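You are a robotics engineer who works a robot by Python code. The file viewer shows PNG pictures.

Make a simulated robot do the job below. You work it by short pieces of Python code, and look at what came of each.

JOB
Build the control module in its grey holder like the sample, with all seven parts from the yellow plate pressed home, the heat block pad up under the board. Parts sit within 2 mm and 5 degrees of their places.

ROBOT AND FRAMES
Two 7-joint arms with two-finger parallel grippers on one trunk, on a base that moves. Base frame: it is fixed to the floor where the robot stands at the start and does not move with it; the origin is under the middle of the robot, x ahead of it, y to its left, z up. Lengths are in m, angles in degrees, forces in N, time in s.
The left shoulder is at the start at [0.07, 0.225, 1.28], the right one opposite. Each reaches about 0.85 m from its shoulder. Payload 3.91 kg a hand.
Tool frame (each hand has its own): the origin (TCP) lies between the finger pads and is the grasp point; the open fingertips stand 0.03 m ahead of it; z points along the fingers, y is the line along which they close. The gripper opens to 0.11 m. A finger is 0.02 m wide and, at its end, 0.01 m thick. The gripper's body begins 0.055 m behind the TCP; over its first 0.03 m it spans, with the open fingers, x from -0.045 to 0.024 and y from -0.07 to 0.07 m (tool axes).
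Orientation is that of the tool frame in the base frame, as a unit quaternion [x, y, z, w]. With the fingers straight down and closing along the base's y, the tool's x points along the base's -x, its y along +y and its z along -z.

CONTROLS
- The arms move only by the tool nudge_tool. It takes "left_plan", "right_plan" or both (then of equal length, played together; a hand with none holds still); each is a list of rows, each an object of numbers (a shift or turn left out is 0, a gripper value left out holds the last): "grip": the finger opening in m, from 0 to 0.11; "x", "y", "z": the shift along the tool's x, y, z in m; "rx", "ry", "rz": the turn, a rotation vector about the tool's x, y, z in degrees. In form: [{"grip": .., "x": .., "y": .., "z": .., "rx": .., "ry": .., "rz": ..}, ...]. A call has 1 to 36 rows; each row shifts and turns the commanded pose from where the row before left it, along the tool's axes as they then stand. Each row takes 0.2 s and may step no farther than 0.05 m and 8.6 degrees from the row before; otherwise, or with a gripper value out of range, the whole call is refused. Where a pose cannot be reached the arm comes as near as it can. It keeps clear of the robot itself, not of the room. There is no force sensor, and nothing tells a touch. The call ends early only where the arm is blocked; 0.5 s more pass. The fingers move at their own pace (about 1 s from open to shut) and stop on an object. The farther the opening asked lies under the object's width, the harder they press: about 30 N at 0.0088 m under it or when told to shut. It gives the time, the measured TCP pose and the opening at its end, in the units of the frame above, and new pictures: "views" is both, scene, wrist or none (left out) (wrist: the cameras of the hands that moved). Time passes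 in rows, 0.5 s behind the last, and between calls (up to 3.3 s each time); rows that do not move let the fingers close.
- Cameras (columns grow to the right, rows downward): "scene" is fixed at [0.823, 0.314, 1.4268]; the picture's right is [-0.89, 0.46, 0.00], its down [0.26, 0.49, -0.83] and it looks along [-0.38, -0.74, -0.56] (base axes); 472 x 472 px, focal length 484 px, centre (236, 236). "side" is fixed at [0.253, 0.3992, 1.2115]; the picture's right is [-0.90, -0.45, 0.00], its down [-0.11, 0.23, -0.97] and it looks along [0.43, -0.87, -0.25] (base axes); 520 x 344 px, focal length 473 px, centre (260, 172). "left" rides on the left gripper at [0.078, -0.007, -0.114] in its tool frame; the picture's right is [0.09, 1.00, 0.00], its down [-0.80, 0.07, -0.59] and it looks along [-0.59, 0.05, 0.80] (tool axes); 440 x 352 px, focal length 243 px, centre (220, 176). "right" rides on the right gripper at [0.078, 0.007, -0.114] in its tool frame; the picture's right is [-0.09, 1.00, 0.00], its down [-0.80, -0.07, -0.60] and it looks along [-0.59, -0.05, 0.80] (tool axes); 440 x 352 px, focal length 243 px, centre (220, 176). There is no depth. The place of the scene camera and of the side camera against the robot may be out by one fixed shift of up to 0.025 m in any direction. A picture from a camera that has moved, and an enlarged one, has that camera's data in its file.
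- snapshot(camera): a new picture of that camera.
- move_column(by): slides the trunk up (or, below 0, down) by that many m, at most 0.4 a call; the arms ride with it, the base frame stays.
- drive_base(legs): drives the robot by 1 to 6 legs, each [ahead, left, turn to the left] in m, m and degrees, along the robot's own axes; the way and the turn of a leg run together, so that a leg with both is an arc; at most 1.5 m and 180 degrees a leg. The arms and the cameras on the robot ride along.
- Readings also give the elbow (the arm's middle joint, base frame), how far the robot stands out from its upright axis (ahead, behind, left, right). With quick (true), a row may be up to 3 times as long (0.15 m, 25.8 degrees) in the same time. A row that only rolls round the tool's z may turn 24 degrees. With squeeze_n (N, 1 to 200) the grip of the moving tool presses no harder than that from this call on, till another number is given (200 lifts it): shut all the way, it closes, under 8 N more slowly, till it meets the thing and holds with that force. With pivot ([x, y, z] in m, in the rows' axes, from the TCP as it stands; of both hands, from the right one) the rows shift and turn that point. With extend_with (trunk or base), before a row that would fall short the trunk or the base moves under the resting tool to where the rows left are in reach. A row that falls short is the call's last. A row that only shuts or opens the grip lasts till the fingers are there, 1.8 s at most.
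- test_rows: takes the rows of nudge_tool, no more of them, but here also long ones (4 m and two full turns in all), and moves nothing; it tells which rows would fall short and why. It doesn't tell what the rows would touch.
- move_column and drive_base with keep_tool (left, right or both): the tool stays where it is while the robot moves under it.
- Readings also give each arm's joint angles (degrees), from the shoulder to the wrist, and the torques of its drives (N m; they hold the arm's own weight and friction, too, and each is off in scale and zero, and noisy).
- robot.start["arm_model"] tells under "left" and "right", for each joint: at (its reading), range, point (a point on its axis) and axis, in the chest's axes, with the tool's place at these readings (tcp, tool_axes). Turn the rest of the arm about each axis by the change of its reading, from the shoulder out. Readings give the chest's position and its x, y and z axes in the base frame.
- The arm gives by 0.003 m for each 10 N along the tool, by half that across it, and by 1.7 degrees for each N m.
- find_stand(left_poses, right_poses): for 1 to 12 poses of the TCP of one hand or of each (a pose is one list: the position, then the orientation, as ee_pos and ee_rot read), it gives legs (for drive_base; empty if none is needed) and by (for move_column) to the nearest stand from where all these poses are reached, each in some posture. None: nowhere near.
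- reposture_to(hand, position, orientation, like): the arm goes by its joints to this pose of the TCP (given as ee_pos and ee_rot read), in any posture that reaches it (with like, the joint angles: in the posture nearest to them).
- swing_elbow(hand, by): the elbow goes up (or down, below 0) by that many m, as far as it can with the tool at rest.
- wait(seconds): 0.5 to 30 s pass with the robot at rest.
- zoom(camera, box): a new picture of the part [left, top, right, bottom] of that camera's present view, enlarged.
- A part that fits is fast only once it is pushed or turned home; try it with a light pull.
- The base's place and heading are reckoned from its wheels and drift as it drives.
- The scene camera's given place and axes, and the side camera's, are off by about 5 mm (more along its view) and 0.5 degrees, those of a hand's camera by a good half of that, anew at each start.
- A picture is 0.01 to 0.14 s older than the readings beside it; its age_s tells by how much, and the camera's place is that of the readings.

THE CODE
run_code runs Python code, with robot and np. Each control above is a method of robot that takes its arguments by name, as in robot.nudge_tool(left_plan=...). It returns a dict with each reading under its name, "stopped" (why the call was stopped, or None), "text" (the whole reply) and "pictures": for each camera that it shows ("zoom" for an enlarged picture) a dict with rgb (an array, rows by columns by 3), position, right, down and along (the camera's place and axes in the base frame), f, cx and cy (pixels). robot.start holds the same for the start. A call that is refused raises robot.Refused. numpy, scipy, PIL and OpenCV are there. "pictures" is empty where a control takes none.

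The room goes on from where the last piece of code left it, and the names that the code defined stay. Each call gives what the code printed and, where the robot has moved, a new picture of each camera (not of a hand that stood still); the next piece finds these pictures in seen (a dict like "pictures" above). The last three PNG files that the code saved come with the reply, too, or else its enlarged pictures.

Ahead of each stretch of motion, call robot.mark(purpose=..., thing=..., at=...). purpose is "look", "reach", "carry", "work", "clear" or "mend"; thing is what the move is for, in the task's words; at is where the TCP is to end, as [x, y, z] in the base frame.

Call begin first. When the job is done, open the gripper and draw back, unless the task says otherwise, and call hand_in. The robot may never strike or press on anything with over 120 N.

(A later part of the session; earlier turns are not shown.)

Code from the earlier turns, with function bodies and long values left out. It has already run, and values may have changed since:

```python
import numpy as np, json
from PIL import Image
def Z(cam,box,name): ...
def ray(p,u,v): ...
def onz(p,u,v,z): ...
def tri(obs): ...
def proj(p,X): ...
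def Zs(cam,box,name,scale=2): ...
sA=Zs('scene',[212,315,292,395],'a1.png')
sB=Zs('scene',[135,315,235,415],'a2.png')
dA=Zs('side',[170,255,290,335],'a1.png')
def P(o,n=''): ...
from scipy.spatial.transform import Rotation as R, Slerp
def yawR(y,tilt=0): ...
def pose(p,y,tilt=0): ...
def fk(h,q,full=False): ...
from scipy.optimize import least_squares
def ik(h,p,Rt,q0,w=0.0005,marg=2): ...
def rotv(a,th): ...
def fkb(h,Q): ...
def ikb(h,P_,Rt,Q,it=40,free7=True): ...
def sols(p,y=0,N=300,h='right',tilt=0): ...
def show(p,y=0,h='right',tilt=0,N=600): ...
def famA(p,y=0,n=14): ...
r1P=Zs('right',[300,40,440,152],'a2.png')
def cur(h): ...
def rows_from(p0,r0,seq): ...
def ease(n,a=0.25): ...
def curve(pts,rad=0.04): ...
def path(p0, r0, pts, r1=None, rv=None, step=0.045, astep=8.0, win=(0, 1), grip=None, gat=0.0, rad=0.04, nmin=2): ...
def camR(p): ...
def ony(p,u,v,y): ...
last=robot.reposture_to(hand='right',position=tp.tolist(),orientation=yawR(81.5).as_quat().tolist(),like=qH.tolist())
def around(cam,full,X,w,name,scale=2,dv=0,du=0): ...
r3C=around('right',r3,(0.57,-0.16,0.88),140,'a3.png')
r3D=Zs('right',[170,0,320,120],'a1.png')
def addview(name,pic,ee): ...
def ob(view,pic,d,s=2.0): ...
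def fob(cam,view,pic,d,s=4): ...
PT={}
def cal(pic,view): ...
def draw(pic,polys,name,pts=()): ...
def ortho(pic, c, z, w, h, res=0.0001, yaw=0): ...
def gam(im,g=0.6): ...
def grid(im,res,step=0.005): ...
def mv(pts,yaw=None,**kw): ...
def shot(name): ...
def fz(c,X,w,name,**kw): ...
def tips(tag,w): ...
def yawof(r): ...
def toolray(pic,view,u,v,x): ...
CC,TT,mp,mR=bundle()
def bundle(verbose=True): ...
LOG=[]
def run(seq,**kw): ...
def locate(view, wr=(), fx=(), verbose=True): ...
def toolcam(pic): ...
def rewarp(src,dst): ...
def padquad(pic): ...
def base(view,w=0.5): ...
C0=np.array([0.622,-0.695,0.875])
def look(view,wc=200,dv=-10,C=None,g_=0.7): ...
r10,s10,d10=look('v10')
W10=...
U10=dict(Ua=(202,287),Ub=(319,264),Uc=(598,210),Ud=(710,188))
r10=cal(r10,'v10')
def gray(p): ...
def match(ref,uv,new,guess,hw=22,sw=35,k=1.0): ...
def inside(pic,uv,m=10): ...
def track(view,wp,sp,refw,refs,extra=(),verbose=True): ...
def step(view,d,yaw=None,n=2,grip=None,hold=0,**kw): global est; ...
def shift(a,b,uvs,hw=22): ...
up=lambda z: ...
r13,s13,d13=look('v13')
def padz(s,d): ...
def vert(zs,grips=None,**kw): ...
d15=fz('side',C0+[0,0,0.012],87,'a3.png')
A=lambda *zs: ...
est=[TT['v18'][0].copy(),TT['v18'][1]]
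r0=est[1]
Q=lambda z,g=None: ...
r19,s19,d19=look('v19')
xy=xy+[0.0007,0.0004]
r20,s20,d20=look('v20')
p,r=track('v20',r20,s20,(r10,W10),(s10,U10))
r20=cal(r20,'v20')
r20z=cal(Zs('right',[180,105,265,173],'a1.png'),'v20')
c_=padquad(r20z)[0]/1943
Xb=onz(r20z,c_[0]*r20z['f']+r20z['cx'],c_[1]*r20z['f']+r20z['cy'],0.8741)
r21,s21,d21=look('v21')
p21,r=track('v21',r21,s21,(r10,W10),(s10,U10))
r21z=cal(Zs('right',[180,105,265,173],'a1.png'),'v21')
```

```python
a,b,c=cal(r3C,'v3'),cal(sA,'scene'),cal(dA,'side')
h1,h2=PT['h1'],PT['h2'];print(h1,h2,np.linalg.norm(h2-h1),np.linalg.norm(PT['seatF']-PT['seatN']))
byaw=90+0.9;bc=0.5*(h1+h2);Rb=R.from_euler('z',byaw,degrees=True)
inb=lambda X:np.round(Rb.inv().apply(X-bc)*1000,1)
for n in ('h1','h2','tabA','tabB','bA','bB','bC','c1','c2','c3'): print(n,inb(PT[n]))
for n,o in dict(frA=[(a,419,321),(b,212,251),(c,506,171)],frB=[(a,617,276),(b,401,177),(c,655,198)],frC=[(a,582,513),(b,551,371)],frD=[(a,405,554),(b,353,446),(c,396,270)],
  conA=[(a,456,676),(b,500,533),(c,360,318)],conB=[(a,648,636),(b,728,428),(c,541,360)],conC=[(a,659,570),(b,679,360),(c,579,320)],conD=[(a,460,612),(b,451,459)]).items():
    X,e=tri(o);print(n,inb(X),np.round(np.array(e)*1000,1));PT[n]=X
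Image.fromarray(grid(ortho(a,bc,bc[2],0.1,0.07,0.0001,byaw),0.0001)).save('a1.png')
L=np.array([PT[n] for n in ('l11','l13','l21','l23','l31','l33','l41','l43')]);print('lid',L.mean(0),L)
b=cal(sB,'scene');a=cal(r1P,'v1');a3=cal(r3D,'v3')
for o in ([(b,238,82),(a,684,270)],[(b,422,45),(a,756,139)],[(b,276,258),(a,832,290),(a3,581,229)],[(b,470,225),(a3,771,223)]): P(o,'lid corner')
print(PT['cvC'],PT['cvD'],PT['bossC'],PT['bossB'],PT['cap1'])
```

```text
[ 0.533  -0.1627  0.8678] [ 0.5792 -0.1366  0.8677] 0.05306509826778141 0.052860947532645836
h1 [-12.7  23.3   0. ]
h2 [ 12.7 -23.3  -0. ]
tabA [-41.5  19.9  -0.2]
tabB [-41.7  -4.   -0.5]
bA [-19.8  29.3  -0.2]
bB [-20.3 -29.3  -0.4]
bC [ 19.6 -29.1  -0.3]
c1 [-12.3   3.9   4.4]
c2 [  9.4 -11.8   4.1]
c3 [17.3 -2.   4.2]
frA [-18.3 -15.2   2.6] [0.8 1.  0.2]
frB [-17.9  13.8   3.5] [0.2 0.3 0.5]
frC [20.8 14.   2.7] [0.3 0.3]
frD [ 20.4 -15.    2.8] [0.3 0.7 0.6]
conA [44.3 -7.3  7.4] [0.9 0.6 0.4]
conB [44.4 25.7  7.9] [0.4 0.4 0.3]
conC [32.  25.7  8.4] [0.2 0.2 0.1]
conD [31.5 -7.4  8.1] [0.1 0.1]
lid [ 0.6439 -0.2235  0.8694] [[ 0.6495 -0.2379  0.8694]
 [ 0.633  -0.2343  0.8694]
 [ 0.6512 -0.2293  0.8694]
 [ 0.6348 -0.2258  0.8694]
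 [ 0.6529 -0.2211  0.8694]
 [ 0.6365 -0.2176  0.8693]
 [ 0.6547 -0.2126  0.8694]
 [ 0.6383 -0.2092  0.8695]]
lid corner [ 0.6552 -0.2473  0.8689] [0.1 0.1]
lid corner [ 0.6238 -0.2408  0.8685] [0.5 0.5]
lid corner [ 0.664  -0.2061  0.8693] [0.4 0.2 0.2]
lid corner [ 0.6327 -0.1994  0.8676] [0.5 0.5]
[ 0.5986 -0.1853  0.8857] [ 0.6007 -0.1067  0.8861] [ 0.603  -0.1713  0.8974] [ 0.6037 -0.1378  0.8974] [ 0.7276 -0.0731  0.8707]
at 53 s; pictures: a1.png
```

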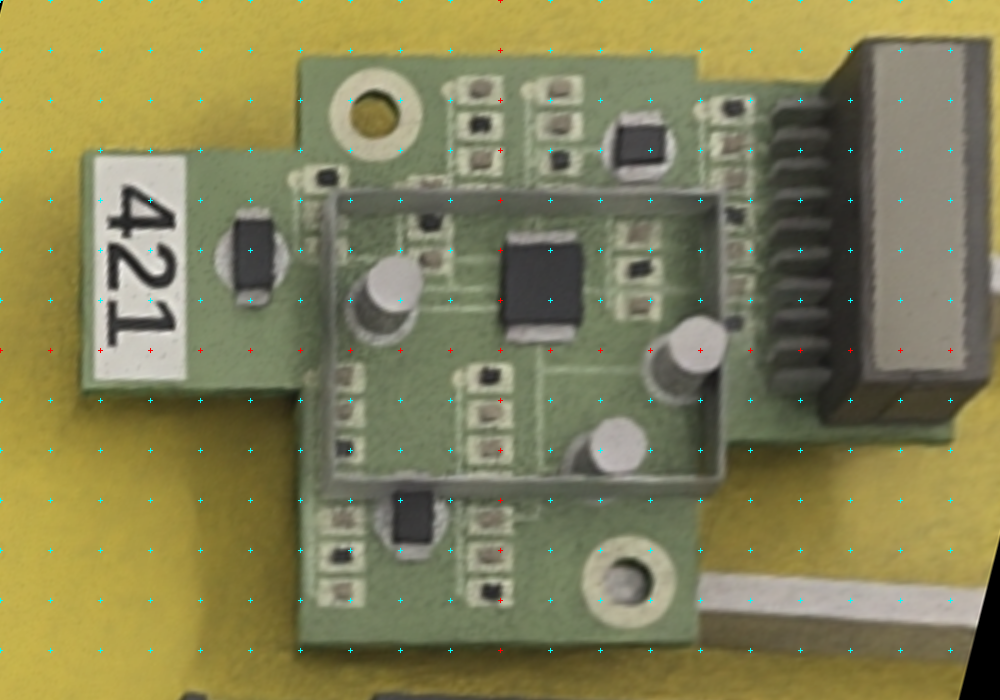

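```python
def acc(p,r,rows):
    for w in rows: p=p+r.apply([w['x'],w['y'],w['z']]);r=r*R.from_rotvec(np.radians([w['rx'],w['ry'],w['rz']]))
    return p,r
def chain(x):
    p,r=LOG[0]['before'];p=p+x[:3];r=R.from_rotvec(x[3:])*r;out=[(p,r)]
    for l in LOG: p,r=acc(p,r,l['rows']);out.append((p,r))
    return out
reads=[LOG[0]['before']]+[l['after'] for l in LOG]
free=[0,1,2,3,4,5,7,12,14,15]
def f(x):
    o=chain(x);return np.concatenate([np.r_[(reads[i][0]-o[i][0])/0.001,(reads[i][1]*o[i][1].inv()).as_rotvec()/0.003] for i in free])
s=least_squares(f,np.zeros(6),x_scale=0.001);o=chain(s.x)
vn=['v6','v7',None,'v9','v10','v11','v12','v13','v14',None,None,'v17','v18',None,'v20','v21']
for i in range(len(o)):
    print(i,vn[i],o[i][0],'yaw %.2f'%yawof(o[i][1]),o[i][1].apply([0,0,1])[:2],'read-cmd',np.round((reads[i][0]-o[i][0])*1000,1),'true-cmd',None if vn[i] is None else np.round((TT[vn[i]][0]-o[i][0])*1000,1))
CMD=list(o[-1])
```

```text
0 v6 [ 0.6233 -0.6935  0.9108] yaw 87.77 [ 0.0015 -0.0013] read-cmd [-1.5  1.  -0.4] true-cmd [-1.7  3.2 -0.8]
1 v7 [ 0.7489 -0.1335  0.8908] yaw 81.07 [0.0009 0.0001] read-cmd [-1.4 -0.5 -0. ] true-cmd [-1.7 -1.8 -0.6]
2 None [ 0.7523 -0.13    0.8899] yaw 80.77 [0.0001 0.0028] read-cmd [-0.4 -1.   0.5] true-cmd None
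3 v9 [ 0.7523 -0.1301  0.9249] yaw 80.77 [0.0001 0.0028] read-cmd [ 0.8 -1.2  0.1] true-cmd [-0.5 -2.1 -0.3]
4 v10 [ 0.6219 -0.6938  0.9042] yaw 87.64 [-0.0002  0.0033] read-cmd [-1.4  1.4  0.9] true-cmd [-1.3  2.4 -0.4]
5 v11 [ 0.6231 -0.6974  0.9022] yaw 87.95 [-0.0006  0.0053] read-cmd [ 0.7  0.8 -0.7] true-cmd [-0.2  2.2 -1. ]
6 v12 [ 0.6223 -0.6974  0.8976] yaw 87.76 [0.0015 0.0034] read-cmd [0.7 1.  3.4] true-cmd [-0.1  2.3  1.2]
7 v13 [ 0.6222 -0.6975  0.9126] yaw 87.76 [0.0015 0.0034] read-cmd [1.2 0.9 0.5] true-cmd [0.1 2.7 0.2]
8 v14 [ 0.6223 -0.6974  0.8951] yaw 87.76 [0.0015 0.0034] read-cmd [ 0.5  0.9 10.3] true-cmd [0.  2.7 9.9]
9 None [ 0.6223 -0.6974  0.8891] yaw 87.76 [0.0015 0.0034] read-cmd [ 0.5  0.9 16.2] true-cmd None
10 None [ 0.6223 -0.6974  0.8983] yaw 87.76 [0.0015 0.0034] read-cmd [ 0.2 -0.4  1.2] true-cmd None
11 v17 [ 0.6223 -0.6974  0.9013] yaw 87.76 [0.0015 0.0034] read-cmd [ 0.7 -0.6 -1.6] true-cmd [ 0.1  2.1 -2.4]
12 v18 [ 0.6222 -0.6974  0.9043] yaw 87.76 [0.0015 0.0034] read-cmd [ 1.2  0.1 -0.6] true-cmd [ 0.6  2.2 -1.3]
13 None [ 0.6218 -0.6975  0.8843] yaw 87.76 [0.0015 0.0034] read-cmd [-0.9 -0.5 19.7] true-cmd None
14 v20 [ 0.6225 -0.697   0.9005] yaw 87.76 [0.0015 0.0034] read-cmd [-0.6 -0.4 -0. ] true-cmd [-0.2  1.  -1.5]
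15 v21 [ 0.6224 -0.697   0.9032] yaw 87.76 [0.0015 0.0034] read-cmd [ 1.5 -1.2 -0.3] true-cmd [ 0.6  1.1 -1.7]
at 53 s; pictures: none, as the robot has not moved
```

```python
def go(seq,squeeze=None,test=True):
    global last,CMD
    rows=rows_from(CMD[0],CMD[1],seq)
    if test:
        t=robot.test_rows(right_plan=rows)['text']
        if not t.startswith('every'): print('TEST:',t);raise RuntimeError('not in reach')
    kw={} if squeeze is None else dict(squeeze_n=squeeze)
    last=robot.nudge_tool(right_plan=rows,views='none',**kw)
    CMD=[np.array(seq[-1][0],float),seq[-1][1]]
    pm,rm=cur('right')
    print('rows',len(rows),'t',last['t'],'stopped',last['stopped'],'cmd',CMD[0],'read-cmd mm',np.round((pm-CMD[0])*1000,1),'rot',np.round(np.degrees((rm*CMD[1].inv()).as_rotvec()),2),'grip',last['right_grip_width'])
    print('  q',last['right_joint angles'],'tq',last['right_joint torques'])
def rel(*steps,yaw=None):
    # steps: (dx,dy,dz[,grip]) in mm from the present command, base axes
    r1=CMD[1] if yaw is None else R.from_euler('z',yaw,degrees=True)*CMD[1]
    return [(CMD[0]+np.array(s[:3])*1e-3,r1,s[3] if len(s)>3 else None) for s in steps]
def way(pts,yaw=None,**kw): return path(CMD[0],CMD[1],pts,None if yaw is None else yawR(yaw),**kw)
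robot.mark(purpose='carry',thing='the heat block',at=[0.622,-0.696,0.899])
go(rel((-0.2,0,-1.7),(-0.3,0,-3.4)),squeeze=200)
robot.mark(purpose='clear',thing='the heat block',at=[0.622,-0.696,0.935])
go(rel((0,0,0,0.040),(0,0,5),(0,0,15),(0,0,28),(0,0,36)))
r22,s22,d22=look('v22')
print('block shift px',shift(d13,d22,[(425,412),(612,402),(566,424),(230,335),(795,397)],12))
```

```text
rows 2 t 53.4 stopped None cmd [ 0.6221 -0.697   0.8998] read-cmd mm [-0.1 -0.1 -0.2] rot [ 0.37 -0.   -0.03] grip 0.0332
  q [78.2, 68.9, -115.6, 54.5, -56.5, 17.1, -6.0] tq [13.29, 2.13, 5.97, -2.51, 0.24, -0.19, -0.1]
rows 5 t 55.3 stopped None cmd [ 0.6221 -0.697   0.9358] read-cmd mm [-0.3 -0.3 -1.4] rot [ 0.12 -0.4  -0.03] grip 0.0403
  q [86.4, 72.9, -118.2, 60.1, -60.8, 14.6, -6.4] tq [10.99, -0.37, 6.45, -2.4, -0.15, 0.01, -0.21]
a1.png (880, 704) f 1068.6
a2.png (944, 944) f 5785.6
a3.png (1040, 688) f 5644.6
block shift px [array([-3.2,  0.8]), array([-2.8,  0.7]), array([-3.7,  0.3]), array([-1. ,  0.4]), array([-0.3,  0.1])]
at 55 s; pictures: scene, right, side, a1.png, a2.png, a3.png
```

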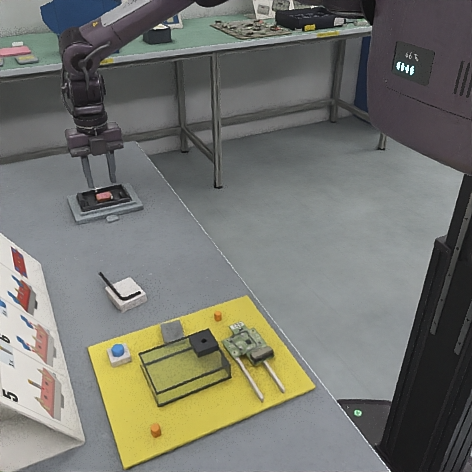

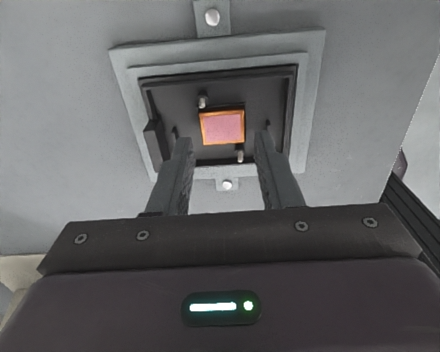

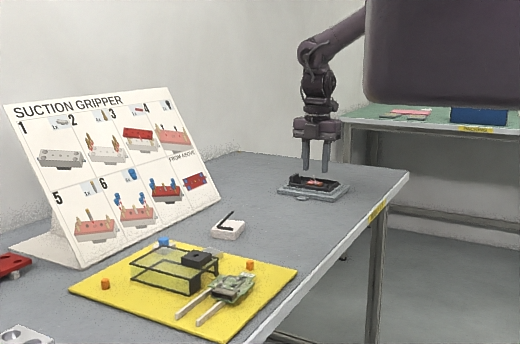

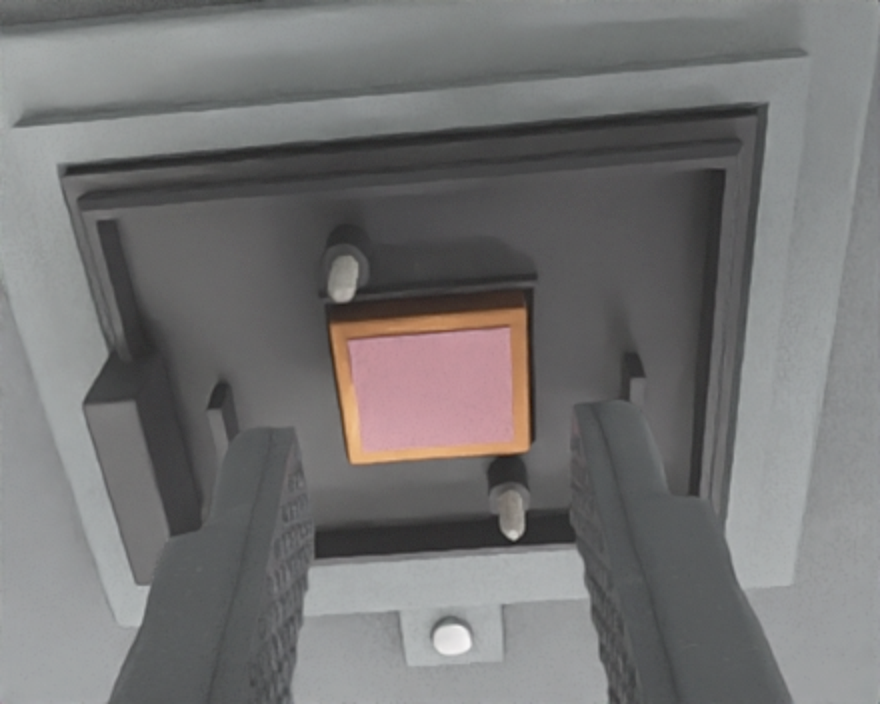

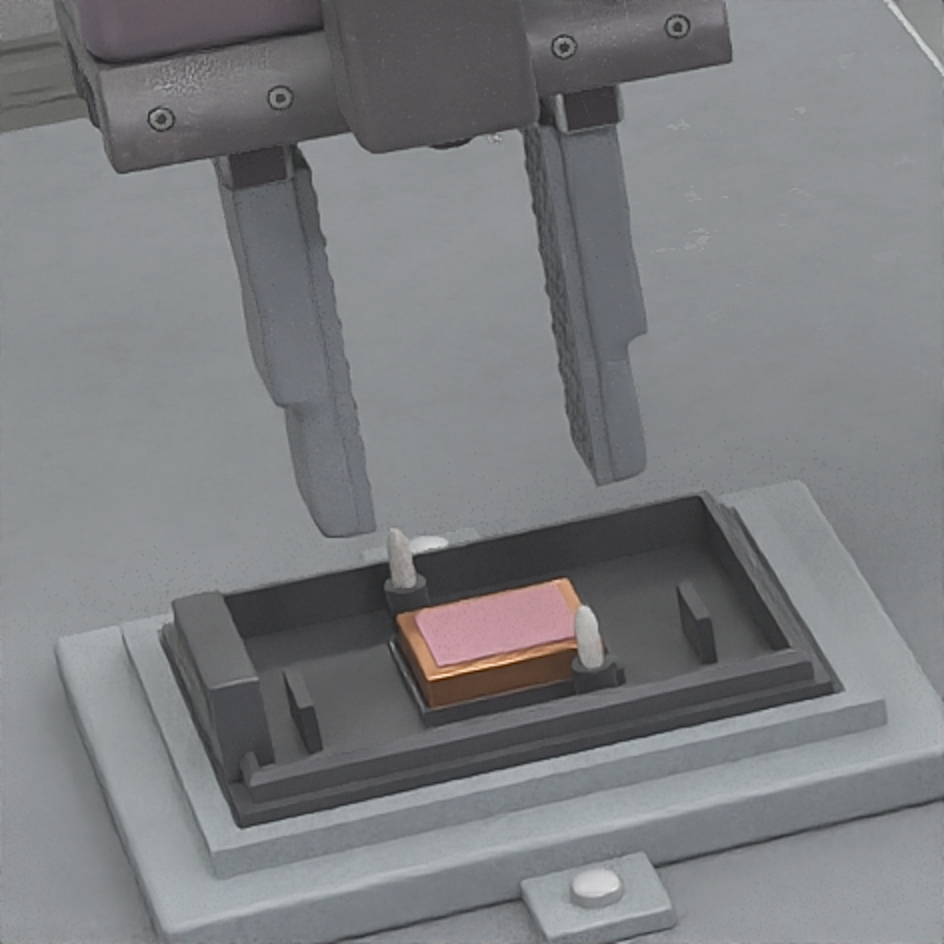

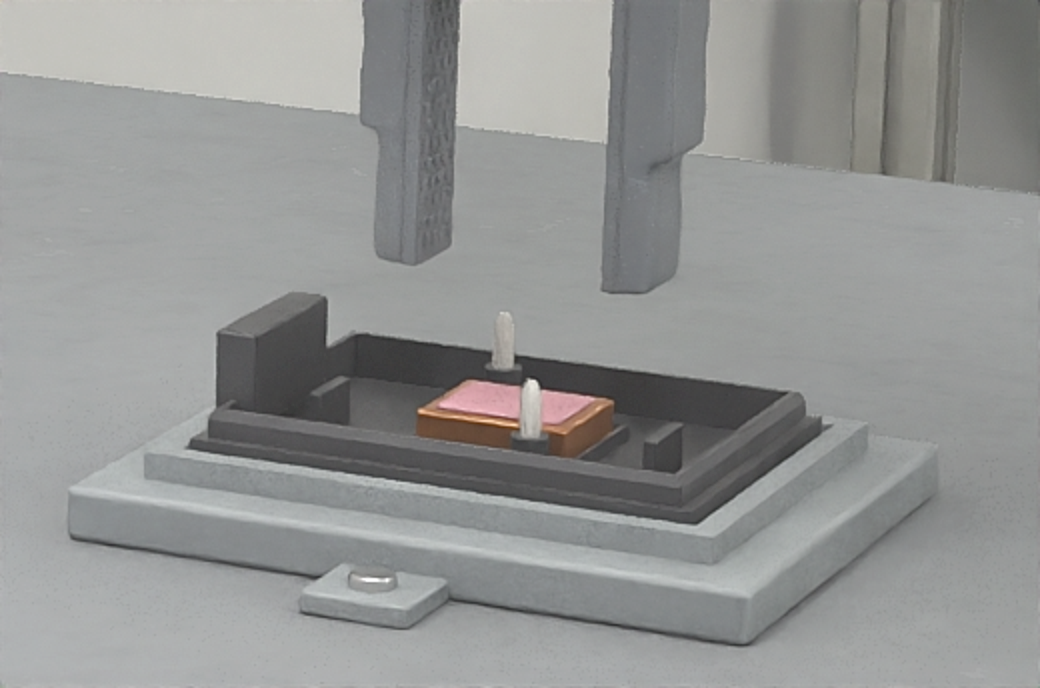

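```python
robot.mark(purpose='mend',thing='the heat block (lift clear and press home again)',at=[0.6225,-0.696,0.899])
c0=CMD[0].copy();rv=CMD[1]
Q=lambda z,g=None,dx=0,dy=0:(np.array([c0[0]+0.0006+dx*1e-3,c0[1]+0.0004+dy*1e-3,z]),rv,g)
go([Q(0.926),Q(0.913),Q(0.904),Q(0.8998),Q(0.8998,0.0),Q(0.8998),Q(0.903),Q(0.910),Q(0.918),Q(0.923),Q(0.923),Q(0.918),Q(0.910),Q(0.9055)],squeeze=12)
r23,s23,d23=look('v23')
p,r=track('v23',r23,s23,(r10,W10),(s10,U10));r23=cal(r23,'v23')
print(padquad(r23),'true-cmd',(p-CMD[0])*1000)
```

```text
rows 14 t 59.5 stopped None cmd [ 0.6227 -0.6966  0.9055] read-cmd mm [-0.8 -1.2 -0.4] rot [ 0.29 -0.08 -0.03] grip 0.0335
  q [80.4, 69.8, -117.4, 56.2, -56.5, 16.8, -5.4] tq [12.8, 2.53, 5.99, -2.32, -0.05, -0.16, -0.11]
a1.png (880, 704) f 1068.6
a2.png (944, 944) f 5785.6
a3.png (1040, 688) f 5644.6
['Imm', 'Imp', 'Qpm', 'Qmm', 'Qpp', 'Kmm', 'postF', 'postN', 'scrN'] ['Ua', 'Ub', 'Uc', 'Ud']
v23 TCP [ 0.6219 -0.6961  0.9046] yaw 87.48 z [ 0.0013  0.0067 -1.    ] res [ 0.5 -0.1 -0.2  0.3 -0.5 -0.6 -0.8 -1.3  0.2 -0.2 -0.4 -0.2 -0.2 -0.3  0.9  2.1  0.1  1.8 -0.2 -0.6  0.4 -0.1 -0.3 -0.  -0.3 -0.  -0.1  0.8 -0.4  0.3  0.5
 -0.6] sd mm [0.11 0.16 0.19]
(array([  29.1984, -214.1813]), np.float64(271.9935226336058)) true-cmd [-0.8065  0.502  -0.9471]
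at 60 s; pictures: scene, right, side, a1.png, a2.png, a3.png
```

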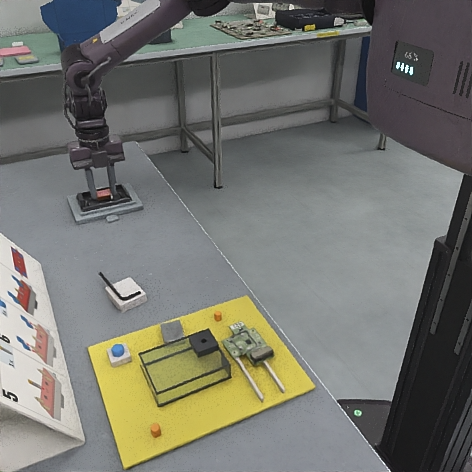

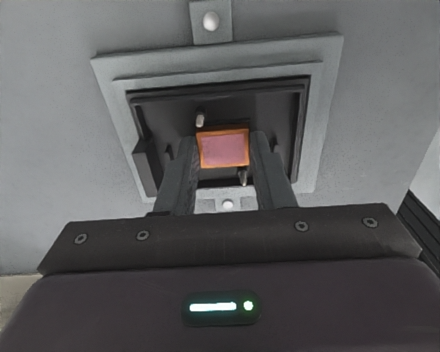

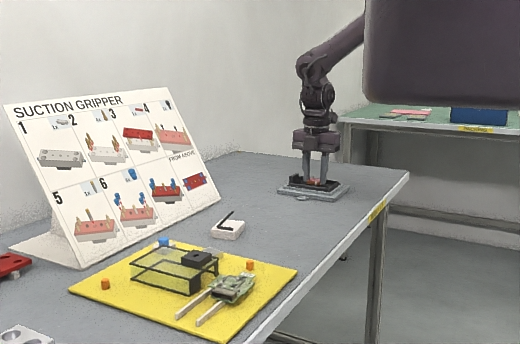

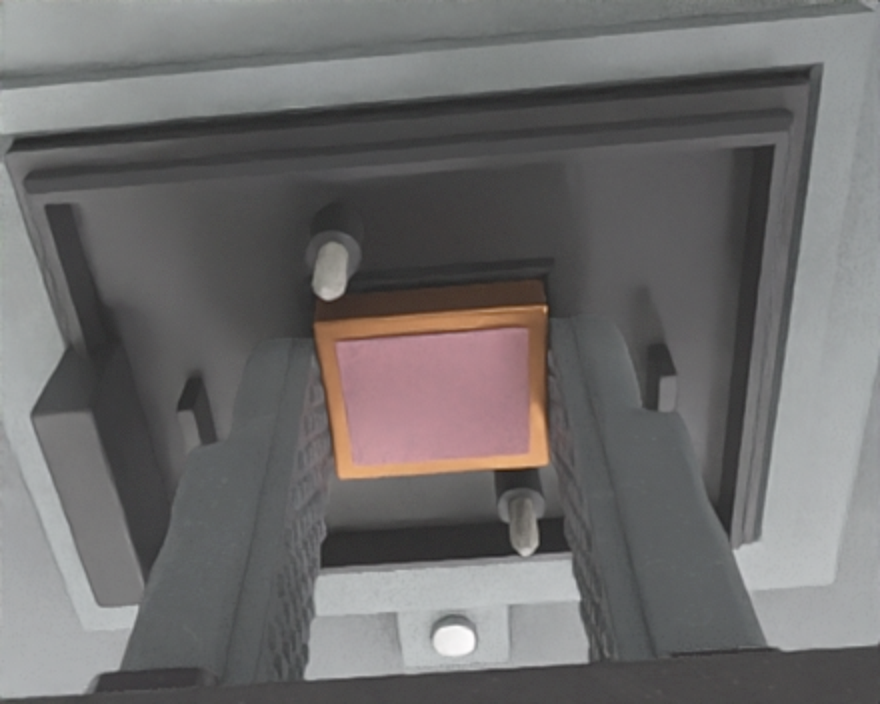

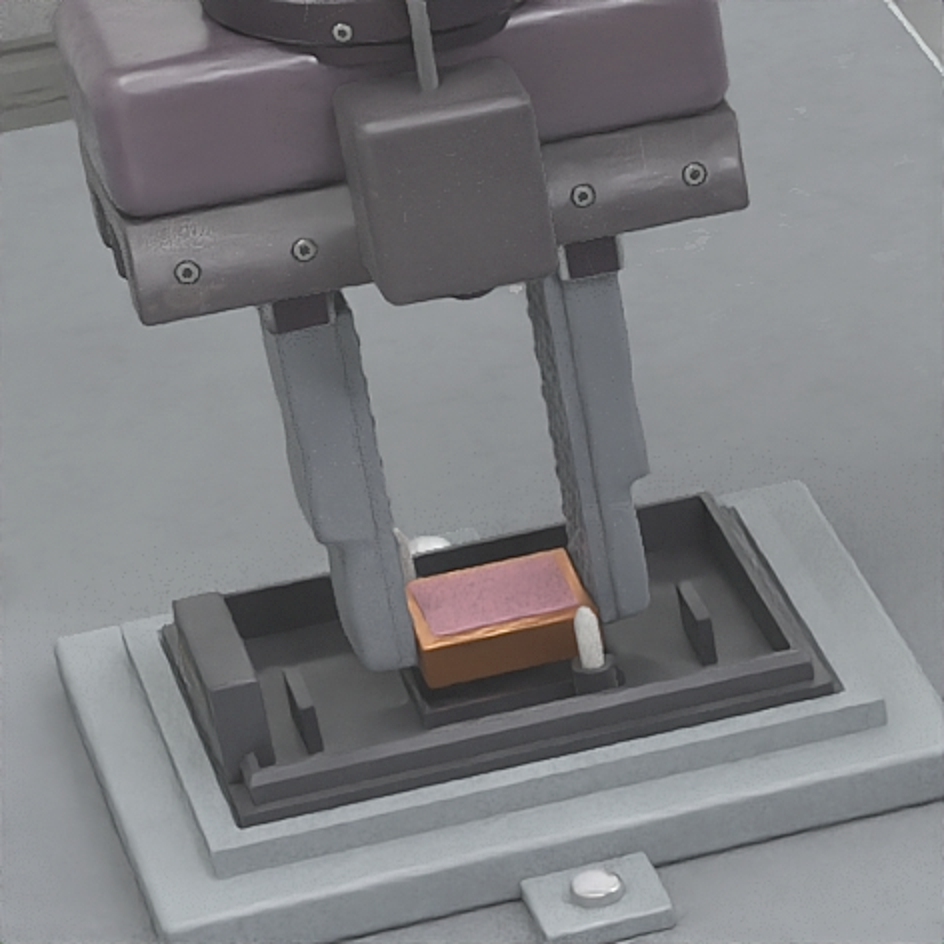

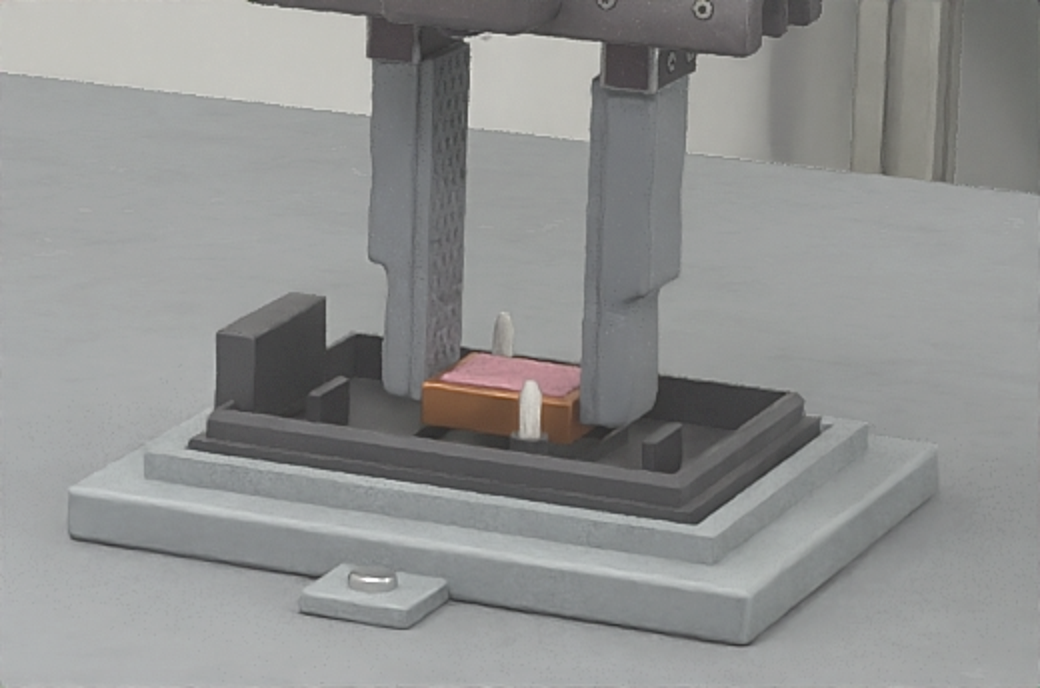

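```python
robot.mark(purpose='work',thing='the heat block (press home)',at=[0.6225,-0.695,0.904])
Q2=lambda z,g=None:Q(z,g,0.3,0.8)
go([Q2(0.9035),Q2(0.9012),Q2(0.8993),Q2(0.8993,0.040),Q2(0.905),Q2(0.910),Q2(0.911,0.0),Q2(0.911,0.0),Q2(0.907),Q2(0.903),Q2(0.898),Q2(0.893),Q2(0.888),Q2(0.888)],squeeze=200)
d24=fz('side',C0+[0,0,0.012],87,'a3.png')
print('block shift px',shift(d15,d24,[(425,412),(612,402),(566,424),(230,335),(795,397)],12))
robot.mark(purpose='work',thing='the heat block (light pull)',at=[0.6225,-0.695,0.901])
go([Q2(0.897),Q2(0.905),Q2(0.910),Q2(0.910,0.038),Q2(0.906),Q2(0.902),Q2(0.9003)])
r25,s25,d25=look('v25')
p,r=track('v25',r25,s25,(r10,W10),(s10,U10))
r25z=cal(Zs('right',[180,105,265,173],'a1.png'),'v25');Image.fromarray(gam(r25z['rgb'],0.55)).save('a1.png');print(padquad(r25z))
```

```text
rows 14 t 63.6 stopped None cmd [ 0.623  -0.6958  0.888 ] read-cmd mm [-1.3  0.4 16.8] rot [-0.29 -0.48 -0.35] grip 0.0
  q [78.8, 68.3, -116.7, 54.0, -55.9, 17.3, -5.5] tq [1.05, -4.02, 0.62, 2.77, 0.83, 0.82, -0.01]
a3.png (1040, 688) f 5644.6
block shift px [array([-3.8,  0.9]), array([-4.1,  1.1]), array([-2.3,  1.2]), array([-1.7,  0.8]), array([-1.6,  0.4])]
rows 7 t 66.1 stopped None cmd [ 0.623  -0.6958  0.9003] read-cmd mm [-0.9  0.9 -0.3] rot [ 0.13  0.08 -0.19] grip 0.0379
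  q [78.7, 69.2, -116.0, 55.7, -56.2, 16.4, -5.3] tq [12.54, 2.25, 5.39, -2.88, -0.1, 0.0, -0.22]
a1.png (880, 704) f 1068.6
a2.png (944, 944) f 5785.6
a3.png (1040, 688) f 5644.6
['Imm', 'Imp', 'Qpm', 'Qmm', 'Qpp', 'Kmm', 'postF', 'postN', 'scrN'] ['Ua', 'Ub', 'Uc', 'Ud']
v25 TCP [ 0.6228 -0.6938  0.8993] yaw 87.42 z [ 0.0008  0.0044 -1.    ] res [ 0.4 -0.7 -0.7  1.6 -0.7 -0.4 -0.8 -1.2  0.6  0.1  0.5 -0.7 -0.3 -0.4  1.   1.9  0.1  1.9  0.  -0.6  0.4 -0.2 -0.  -0.2 -0.4 -0.1  0.4  0.7 -0.4  0.4  0.8
 -0.7] sd mm [0.11 0.16 0.19]
a1.png (880, 704) f 2514.4
(array([  33.9761, -220.1568]), np.float64(276.1126241321036))
at 66 s; pictures: scene, right, side, a2.png, a3.png, a1.png
```

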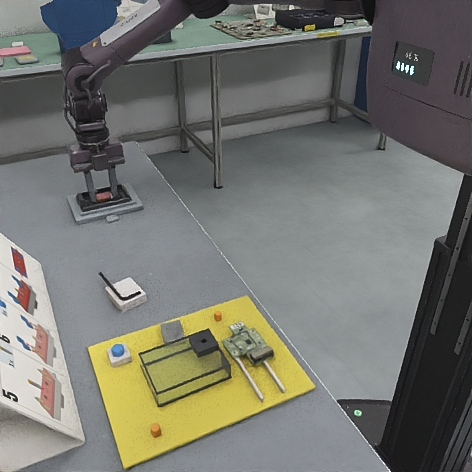

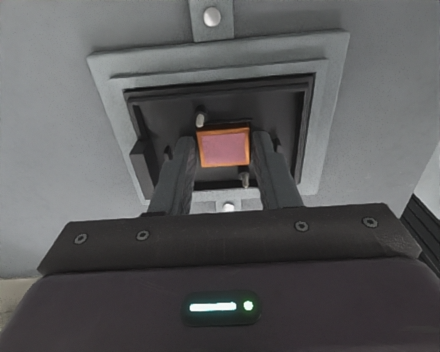

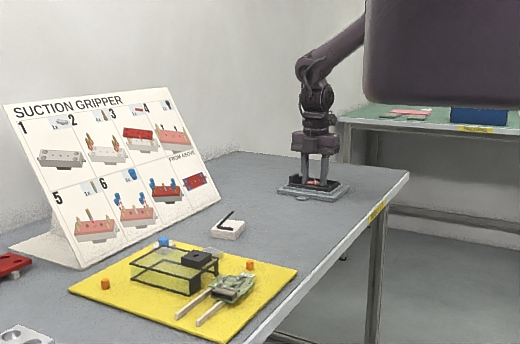

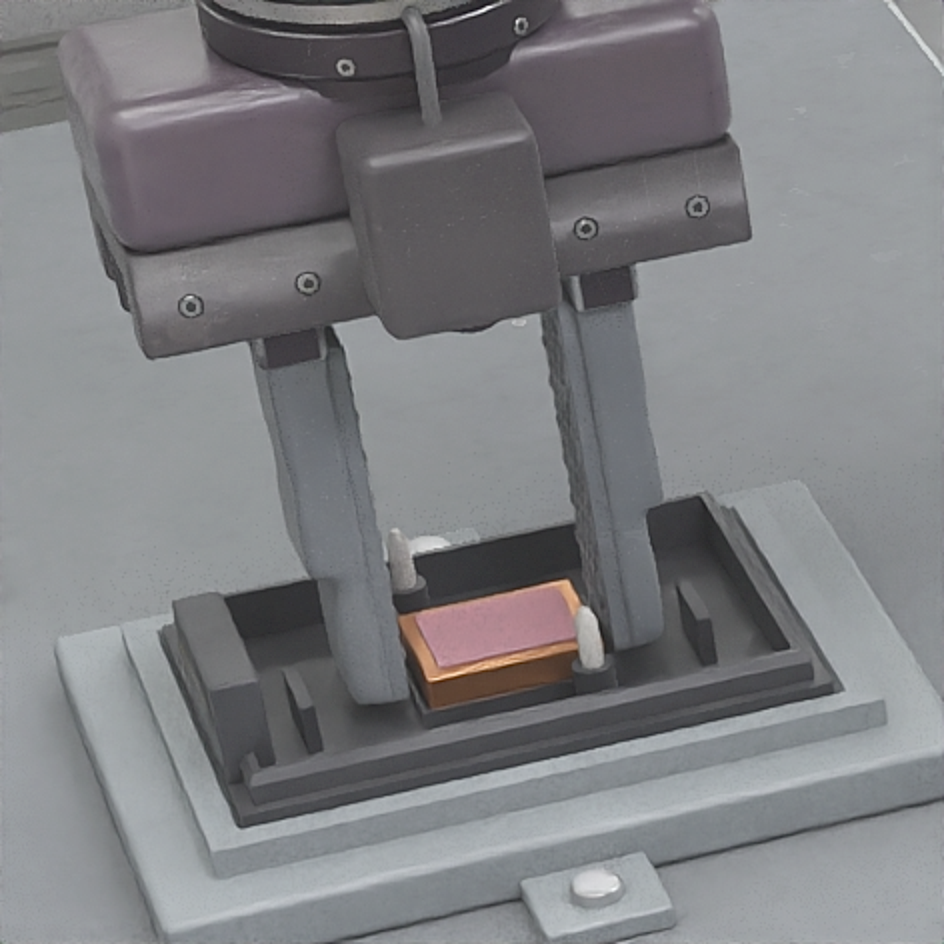

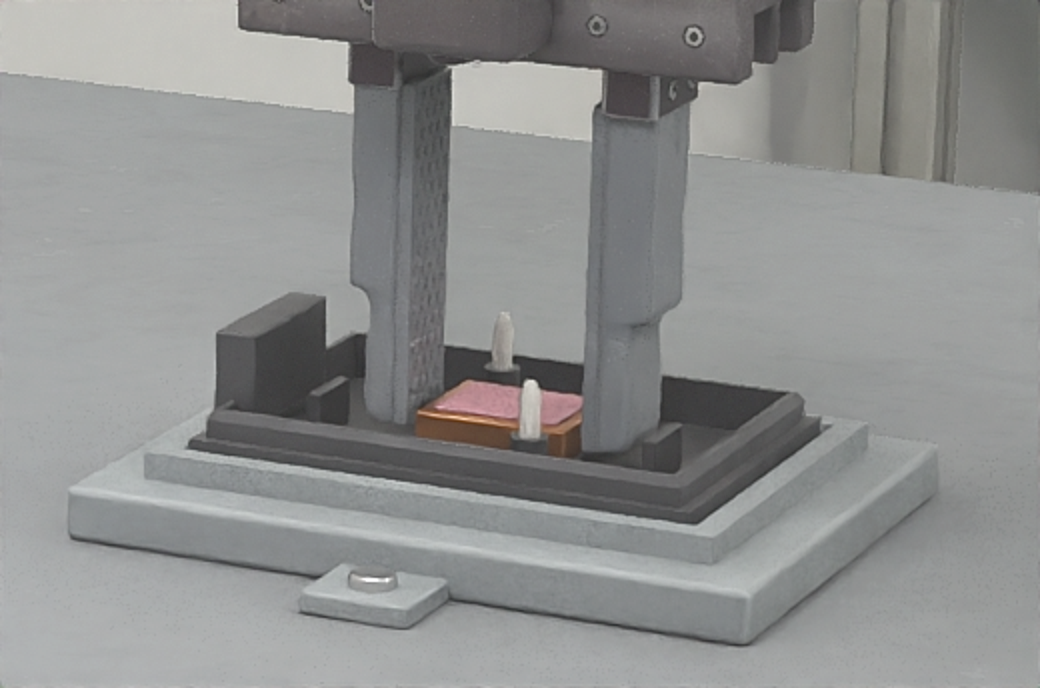

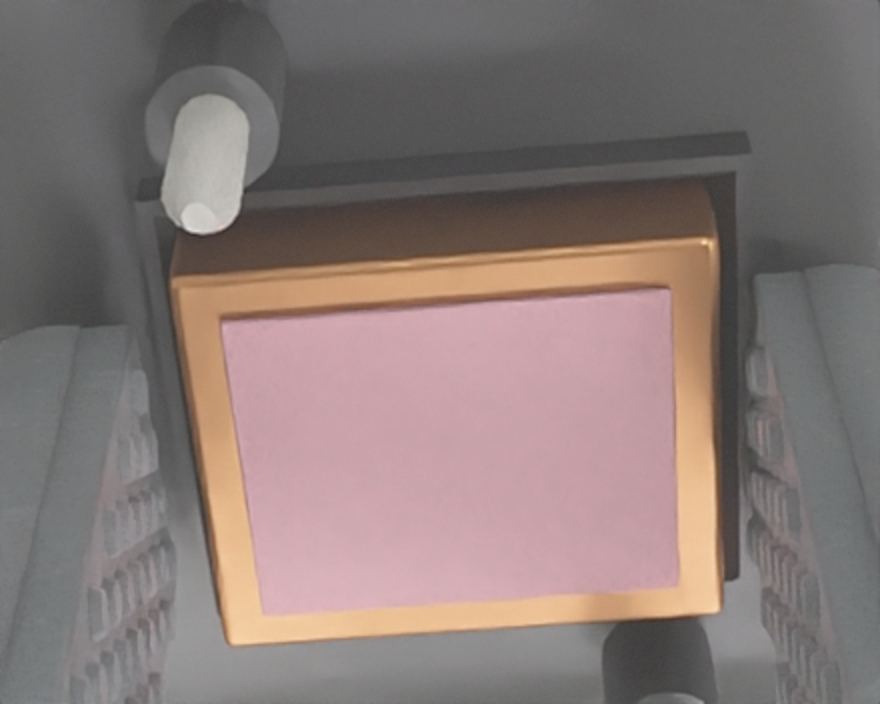

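```python
go([Q2(0.9003,0.0),Q2(0.9003),Q2(0.9017)],squeeze=1.5)
r26,s26,d26=look('v26')
p26,r=track('v26',r26,s26,(r10,W10),(s10,U10));print('hand moved',(p26-p)*1000)
print('block px',shift(s25,s26,[(430,673),(445,663),(562,585)],12),'tray px',shift(d25,d26,[(230,335),(325,297),(795,397),(684,490)],12))
r26z=cal(Zs('right',[180,105,265,173],'a1.png'),'v26');Image.fromarray(gam(r26z['rgb'],0.55)).save('a1.png');print(padquad(r25z),padquad(r26z))
```

```text
rows 3 t 68.4 stopped None cmd [ 0.623  -0.6958  0.9017] read-cmd mm [-0.2 -0.7 -1.9] rot [ 0.13  0.08 -0.19] grip 0.0341
  q [78.7, 69.3, -115.9, 55.6, -56.4, 16.4, -5.4] tq [13.67, 2.66, 6.39, -3.32, 0.21, 0.0, -0.21]
a1.png (880, 704) f 1068.6
a2.png (944, 944) f 5785.6
a3.png (1040, 688) f 5644.6
['Imm', 'Imp', 'Qpm', 'Qmm', 'Qpp', 'Kmm', 'postF', 'postN', 'scrN'] ['Ua', 'Ub', 'Uc', 'Ud']
v26 TCP [ 0.6224 -0.6944  0.8994] yaw 87.46 z [ 0.0001  0.0051 -1.    ] res [ 0.7 -0.6 -0.1  0.3 -0.6 -0.7 -0.6 -0.9  0.1 -0.   0.  -0.4 -0.5 -0.   0.9  2.4 -0.1  2.1 -0.1 -0.6  0.3 -0.3 -0.2 -0.2 -0.3  0.1 -0.1  0.4  0.2  0.2  0.7
 -0.4] sd mm [0.11 0.15 0.18]
hand moved [-0.4112 -0.6228  0.1196]
block px [array([-0.4, -2.6]), array([-0.7, -3.2]), array([-0.9, -2.4])] tray px [array([-0. , -0.1]), array([-0. , -0.1]), array([-0., -0.]), array([-0.1,  0.2])]
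a1.png (880, 704) f 2514.4
(array([  33.9761, -220.1568]), np.float64(276.1126241321036)) (array([  29.1838, -218.677 ]), np.float64(276.13316874913744))
at 68 s; pictures: scene, right, side, a2.png, a3.png, a1.png
```

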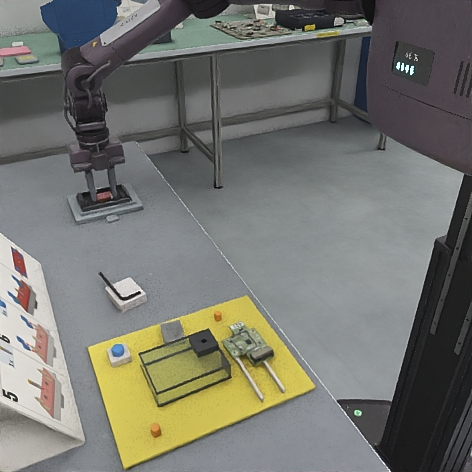

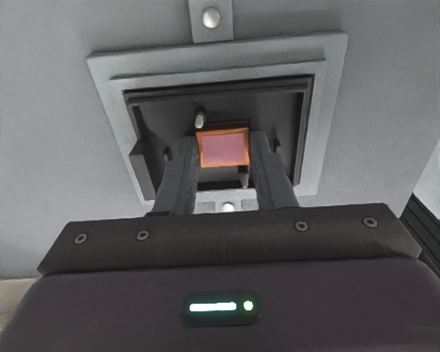

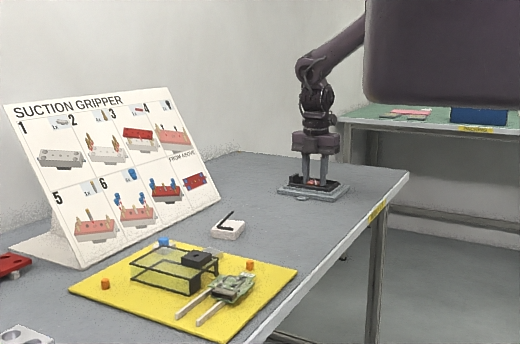

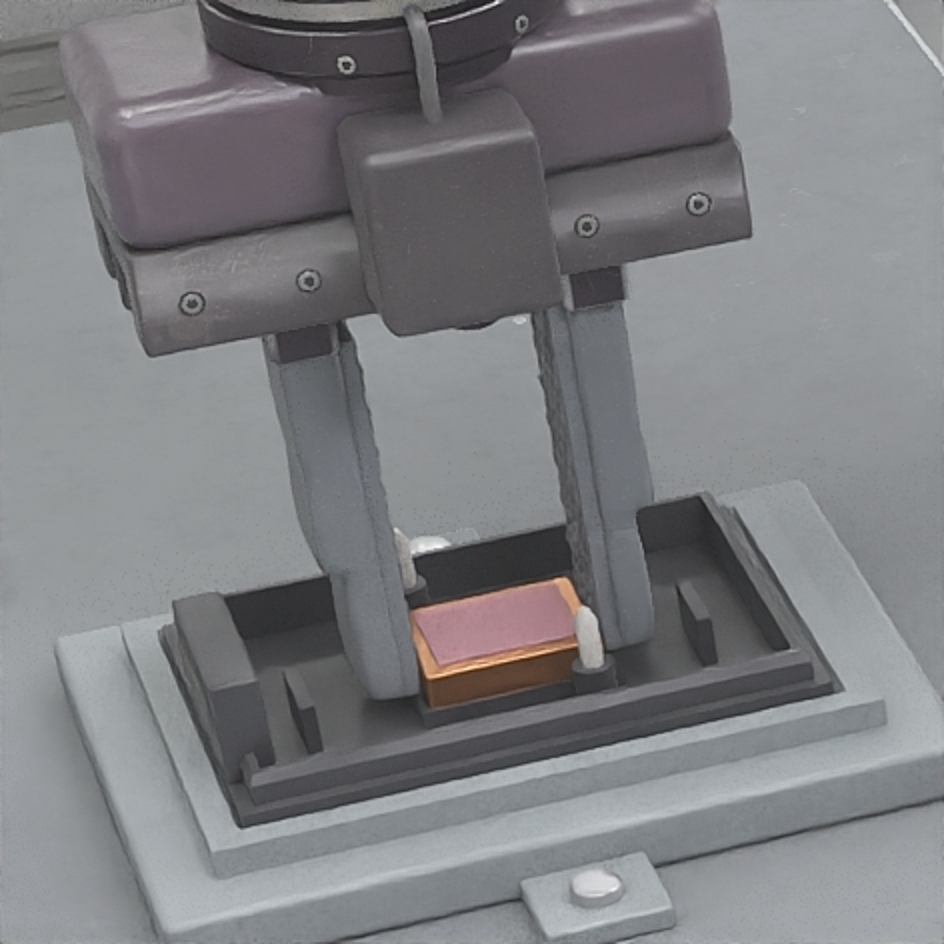

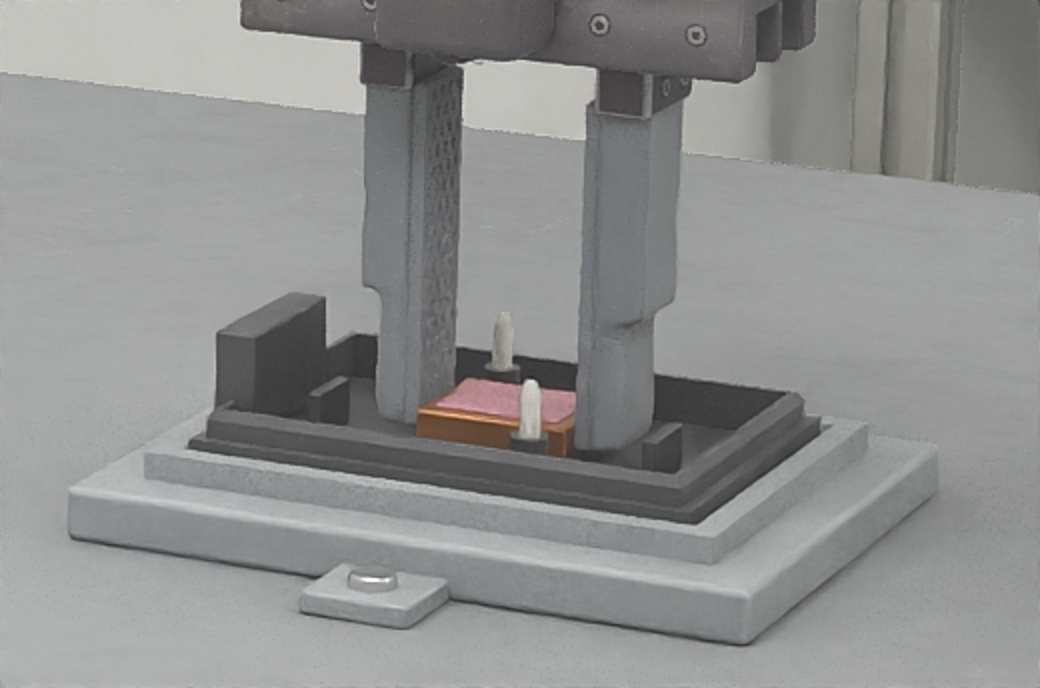

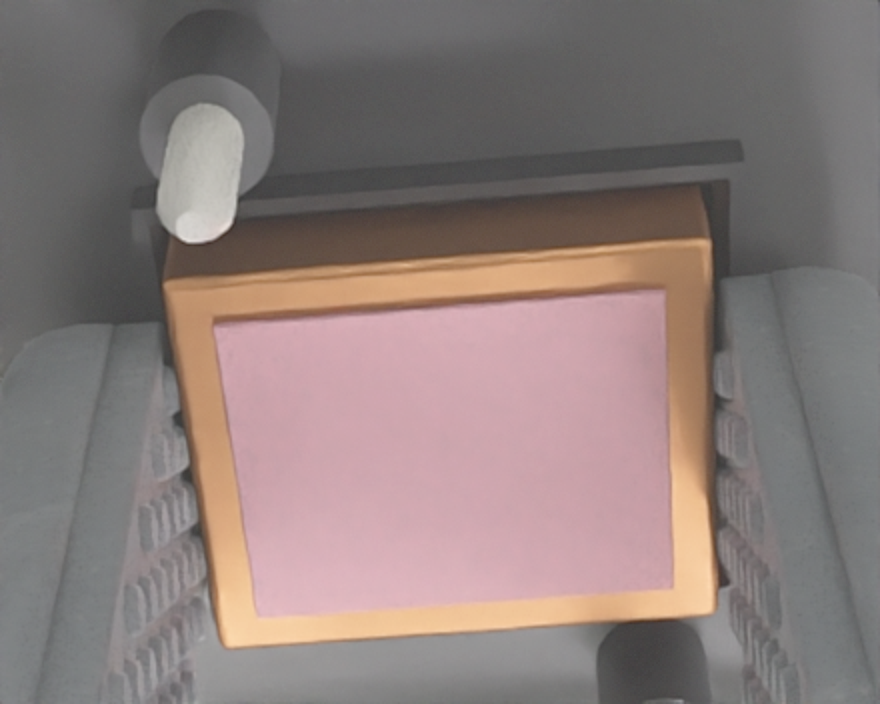

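```python
robot.mark(purpose='clear',thing='the heat block',at=[0.623,-0.696,0.93])
go(rel((0,0,-1,0.038),(0,0,-1,0.038),(0,0,6),(0,0,18),(0,0,32)),squeeze=200)
d27=fz('side',C0+[0,0,0.012],87,'a3.png');s27=fz('scene',C0+[0,0,0.032],79,'a2.png')
sh=shift(d13,d27,[(425,412),(612,402),(566,424),(230,335),(795,397)],12);print('block shift px',sh)
gb=bc+Rb.apply([-0.0335,0.00795,0]);print(gb)
OFFP=np.array([-0.001,-0.002,-0.0005])
tg=np.array([gb[0],gb[1],0.906])-OFFP
p0=CMD[0]
seq=way([(p0[0]-0.005,p0[1]+0.02,0.975),(tg[0],tg[1],0.975),tg],rv=np.degrees((yawR(177)*CMD[1].inv()).as_rotvec())*(270.9-yawof(CMD[1]))/(177-yawof(CMD[1])),step=0.045,astep=8.4,win=(0.0,0.93),grip=0.036)
seq[-1]=(seq[-1][0],yawR(270.9),None)
rows=rows_from(CMD[0],CMD[1],seq);print(len(rows),robot.test_rows(right_plan=rows[:36])['text'])
```

```text
rows 5 t 70.4 stopped None cmd [ 0.623  -0.6958  0.9337] read-cmd mm [0.7 0.6 1.8] rot [ 0.13  0.08 -0.19] grip 0.0379
  q [84.1, 72.6, -114.6, 59.3, -62.4, 13.6, -7.2] tq [11.52, 0.29, 6.67, -2.4, -0.07, -0.04, -0.13]
a3.png (1040, 688) f 5644.6
a2.png (944, 944) f 5785.6
block shift px [array([-3.1,  0.7]), array([-2.5,  0.2]), array([-4. ,  0.3]), array([-1.7,  0.8]), array([-0.8,  0.3])]
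[ 0.5487 -0.1833  0.8678]
29 every row is in reach
at 70 s; pictures: scene, right, side, a3.png, a2.png
```

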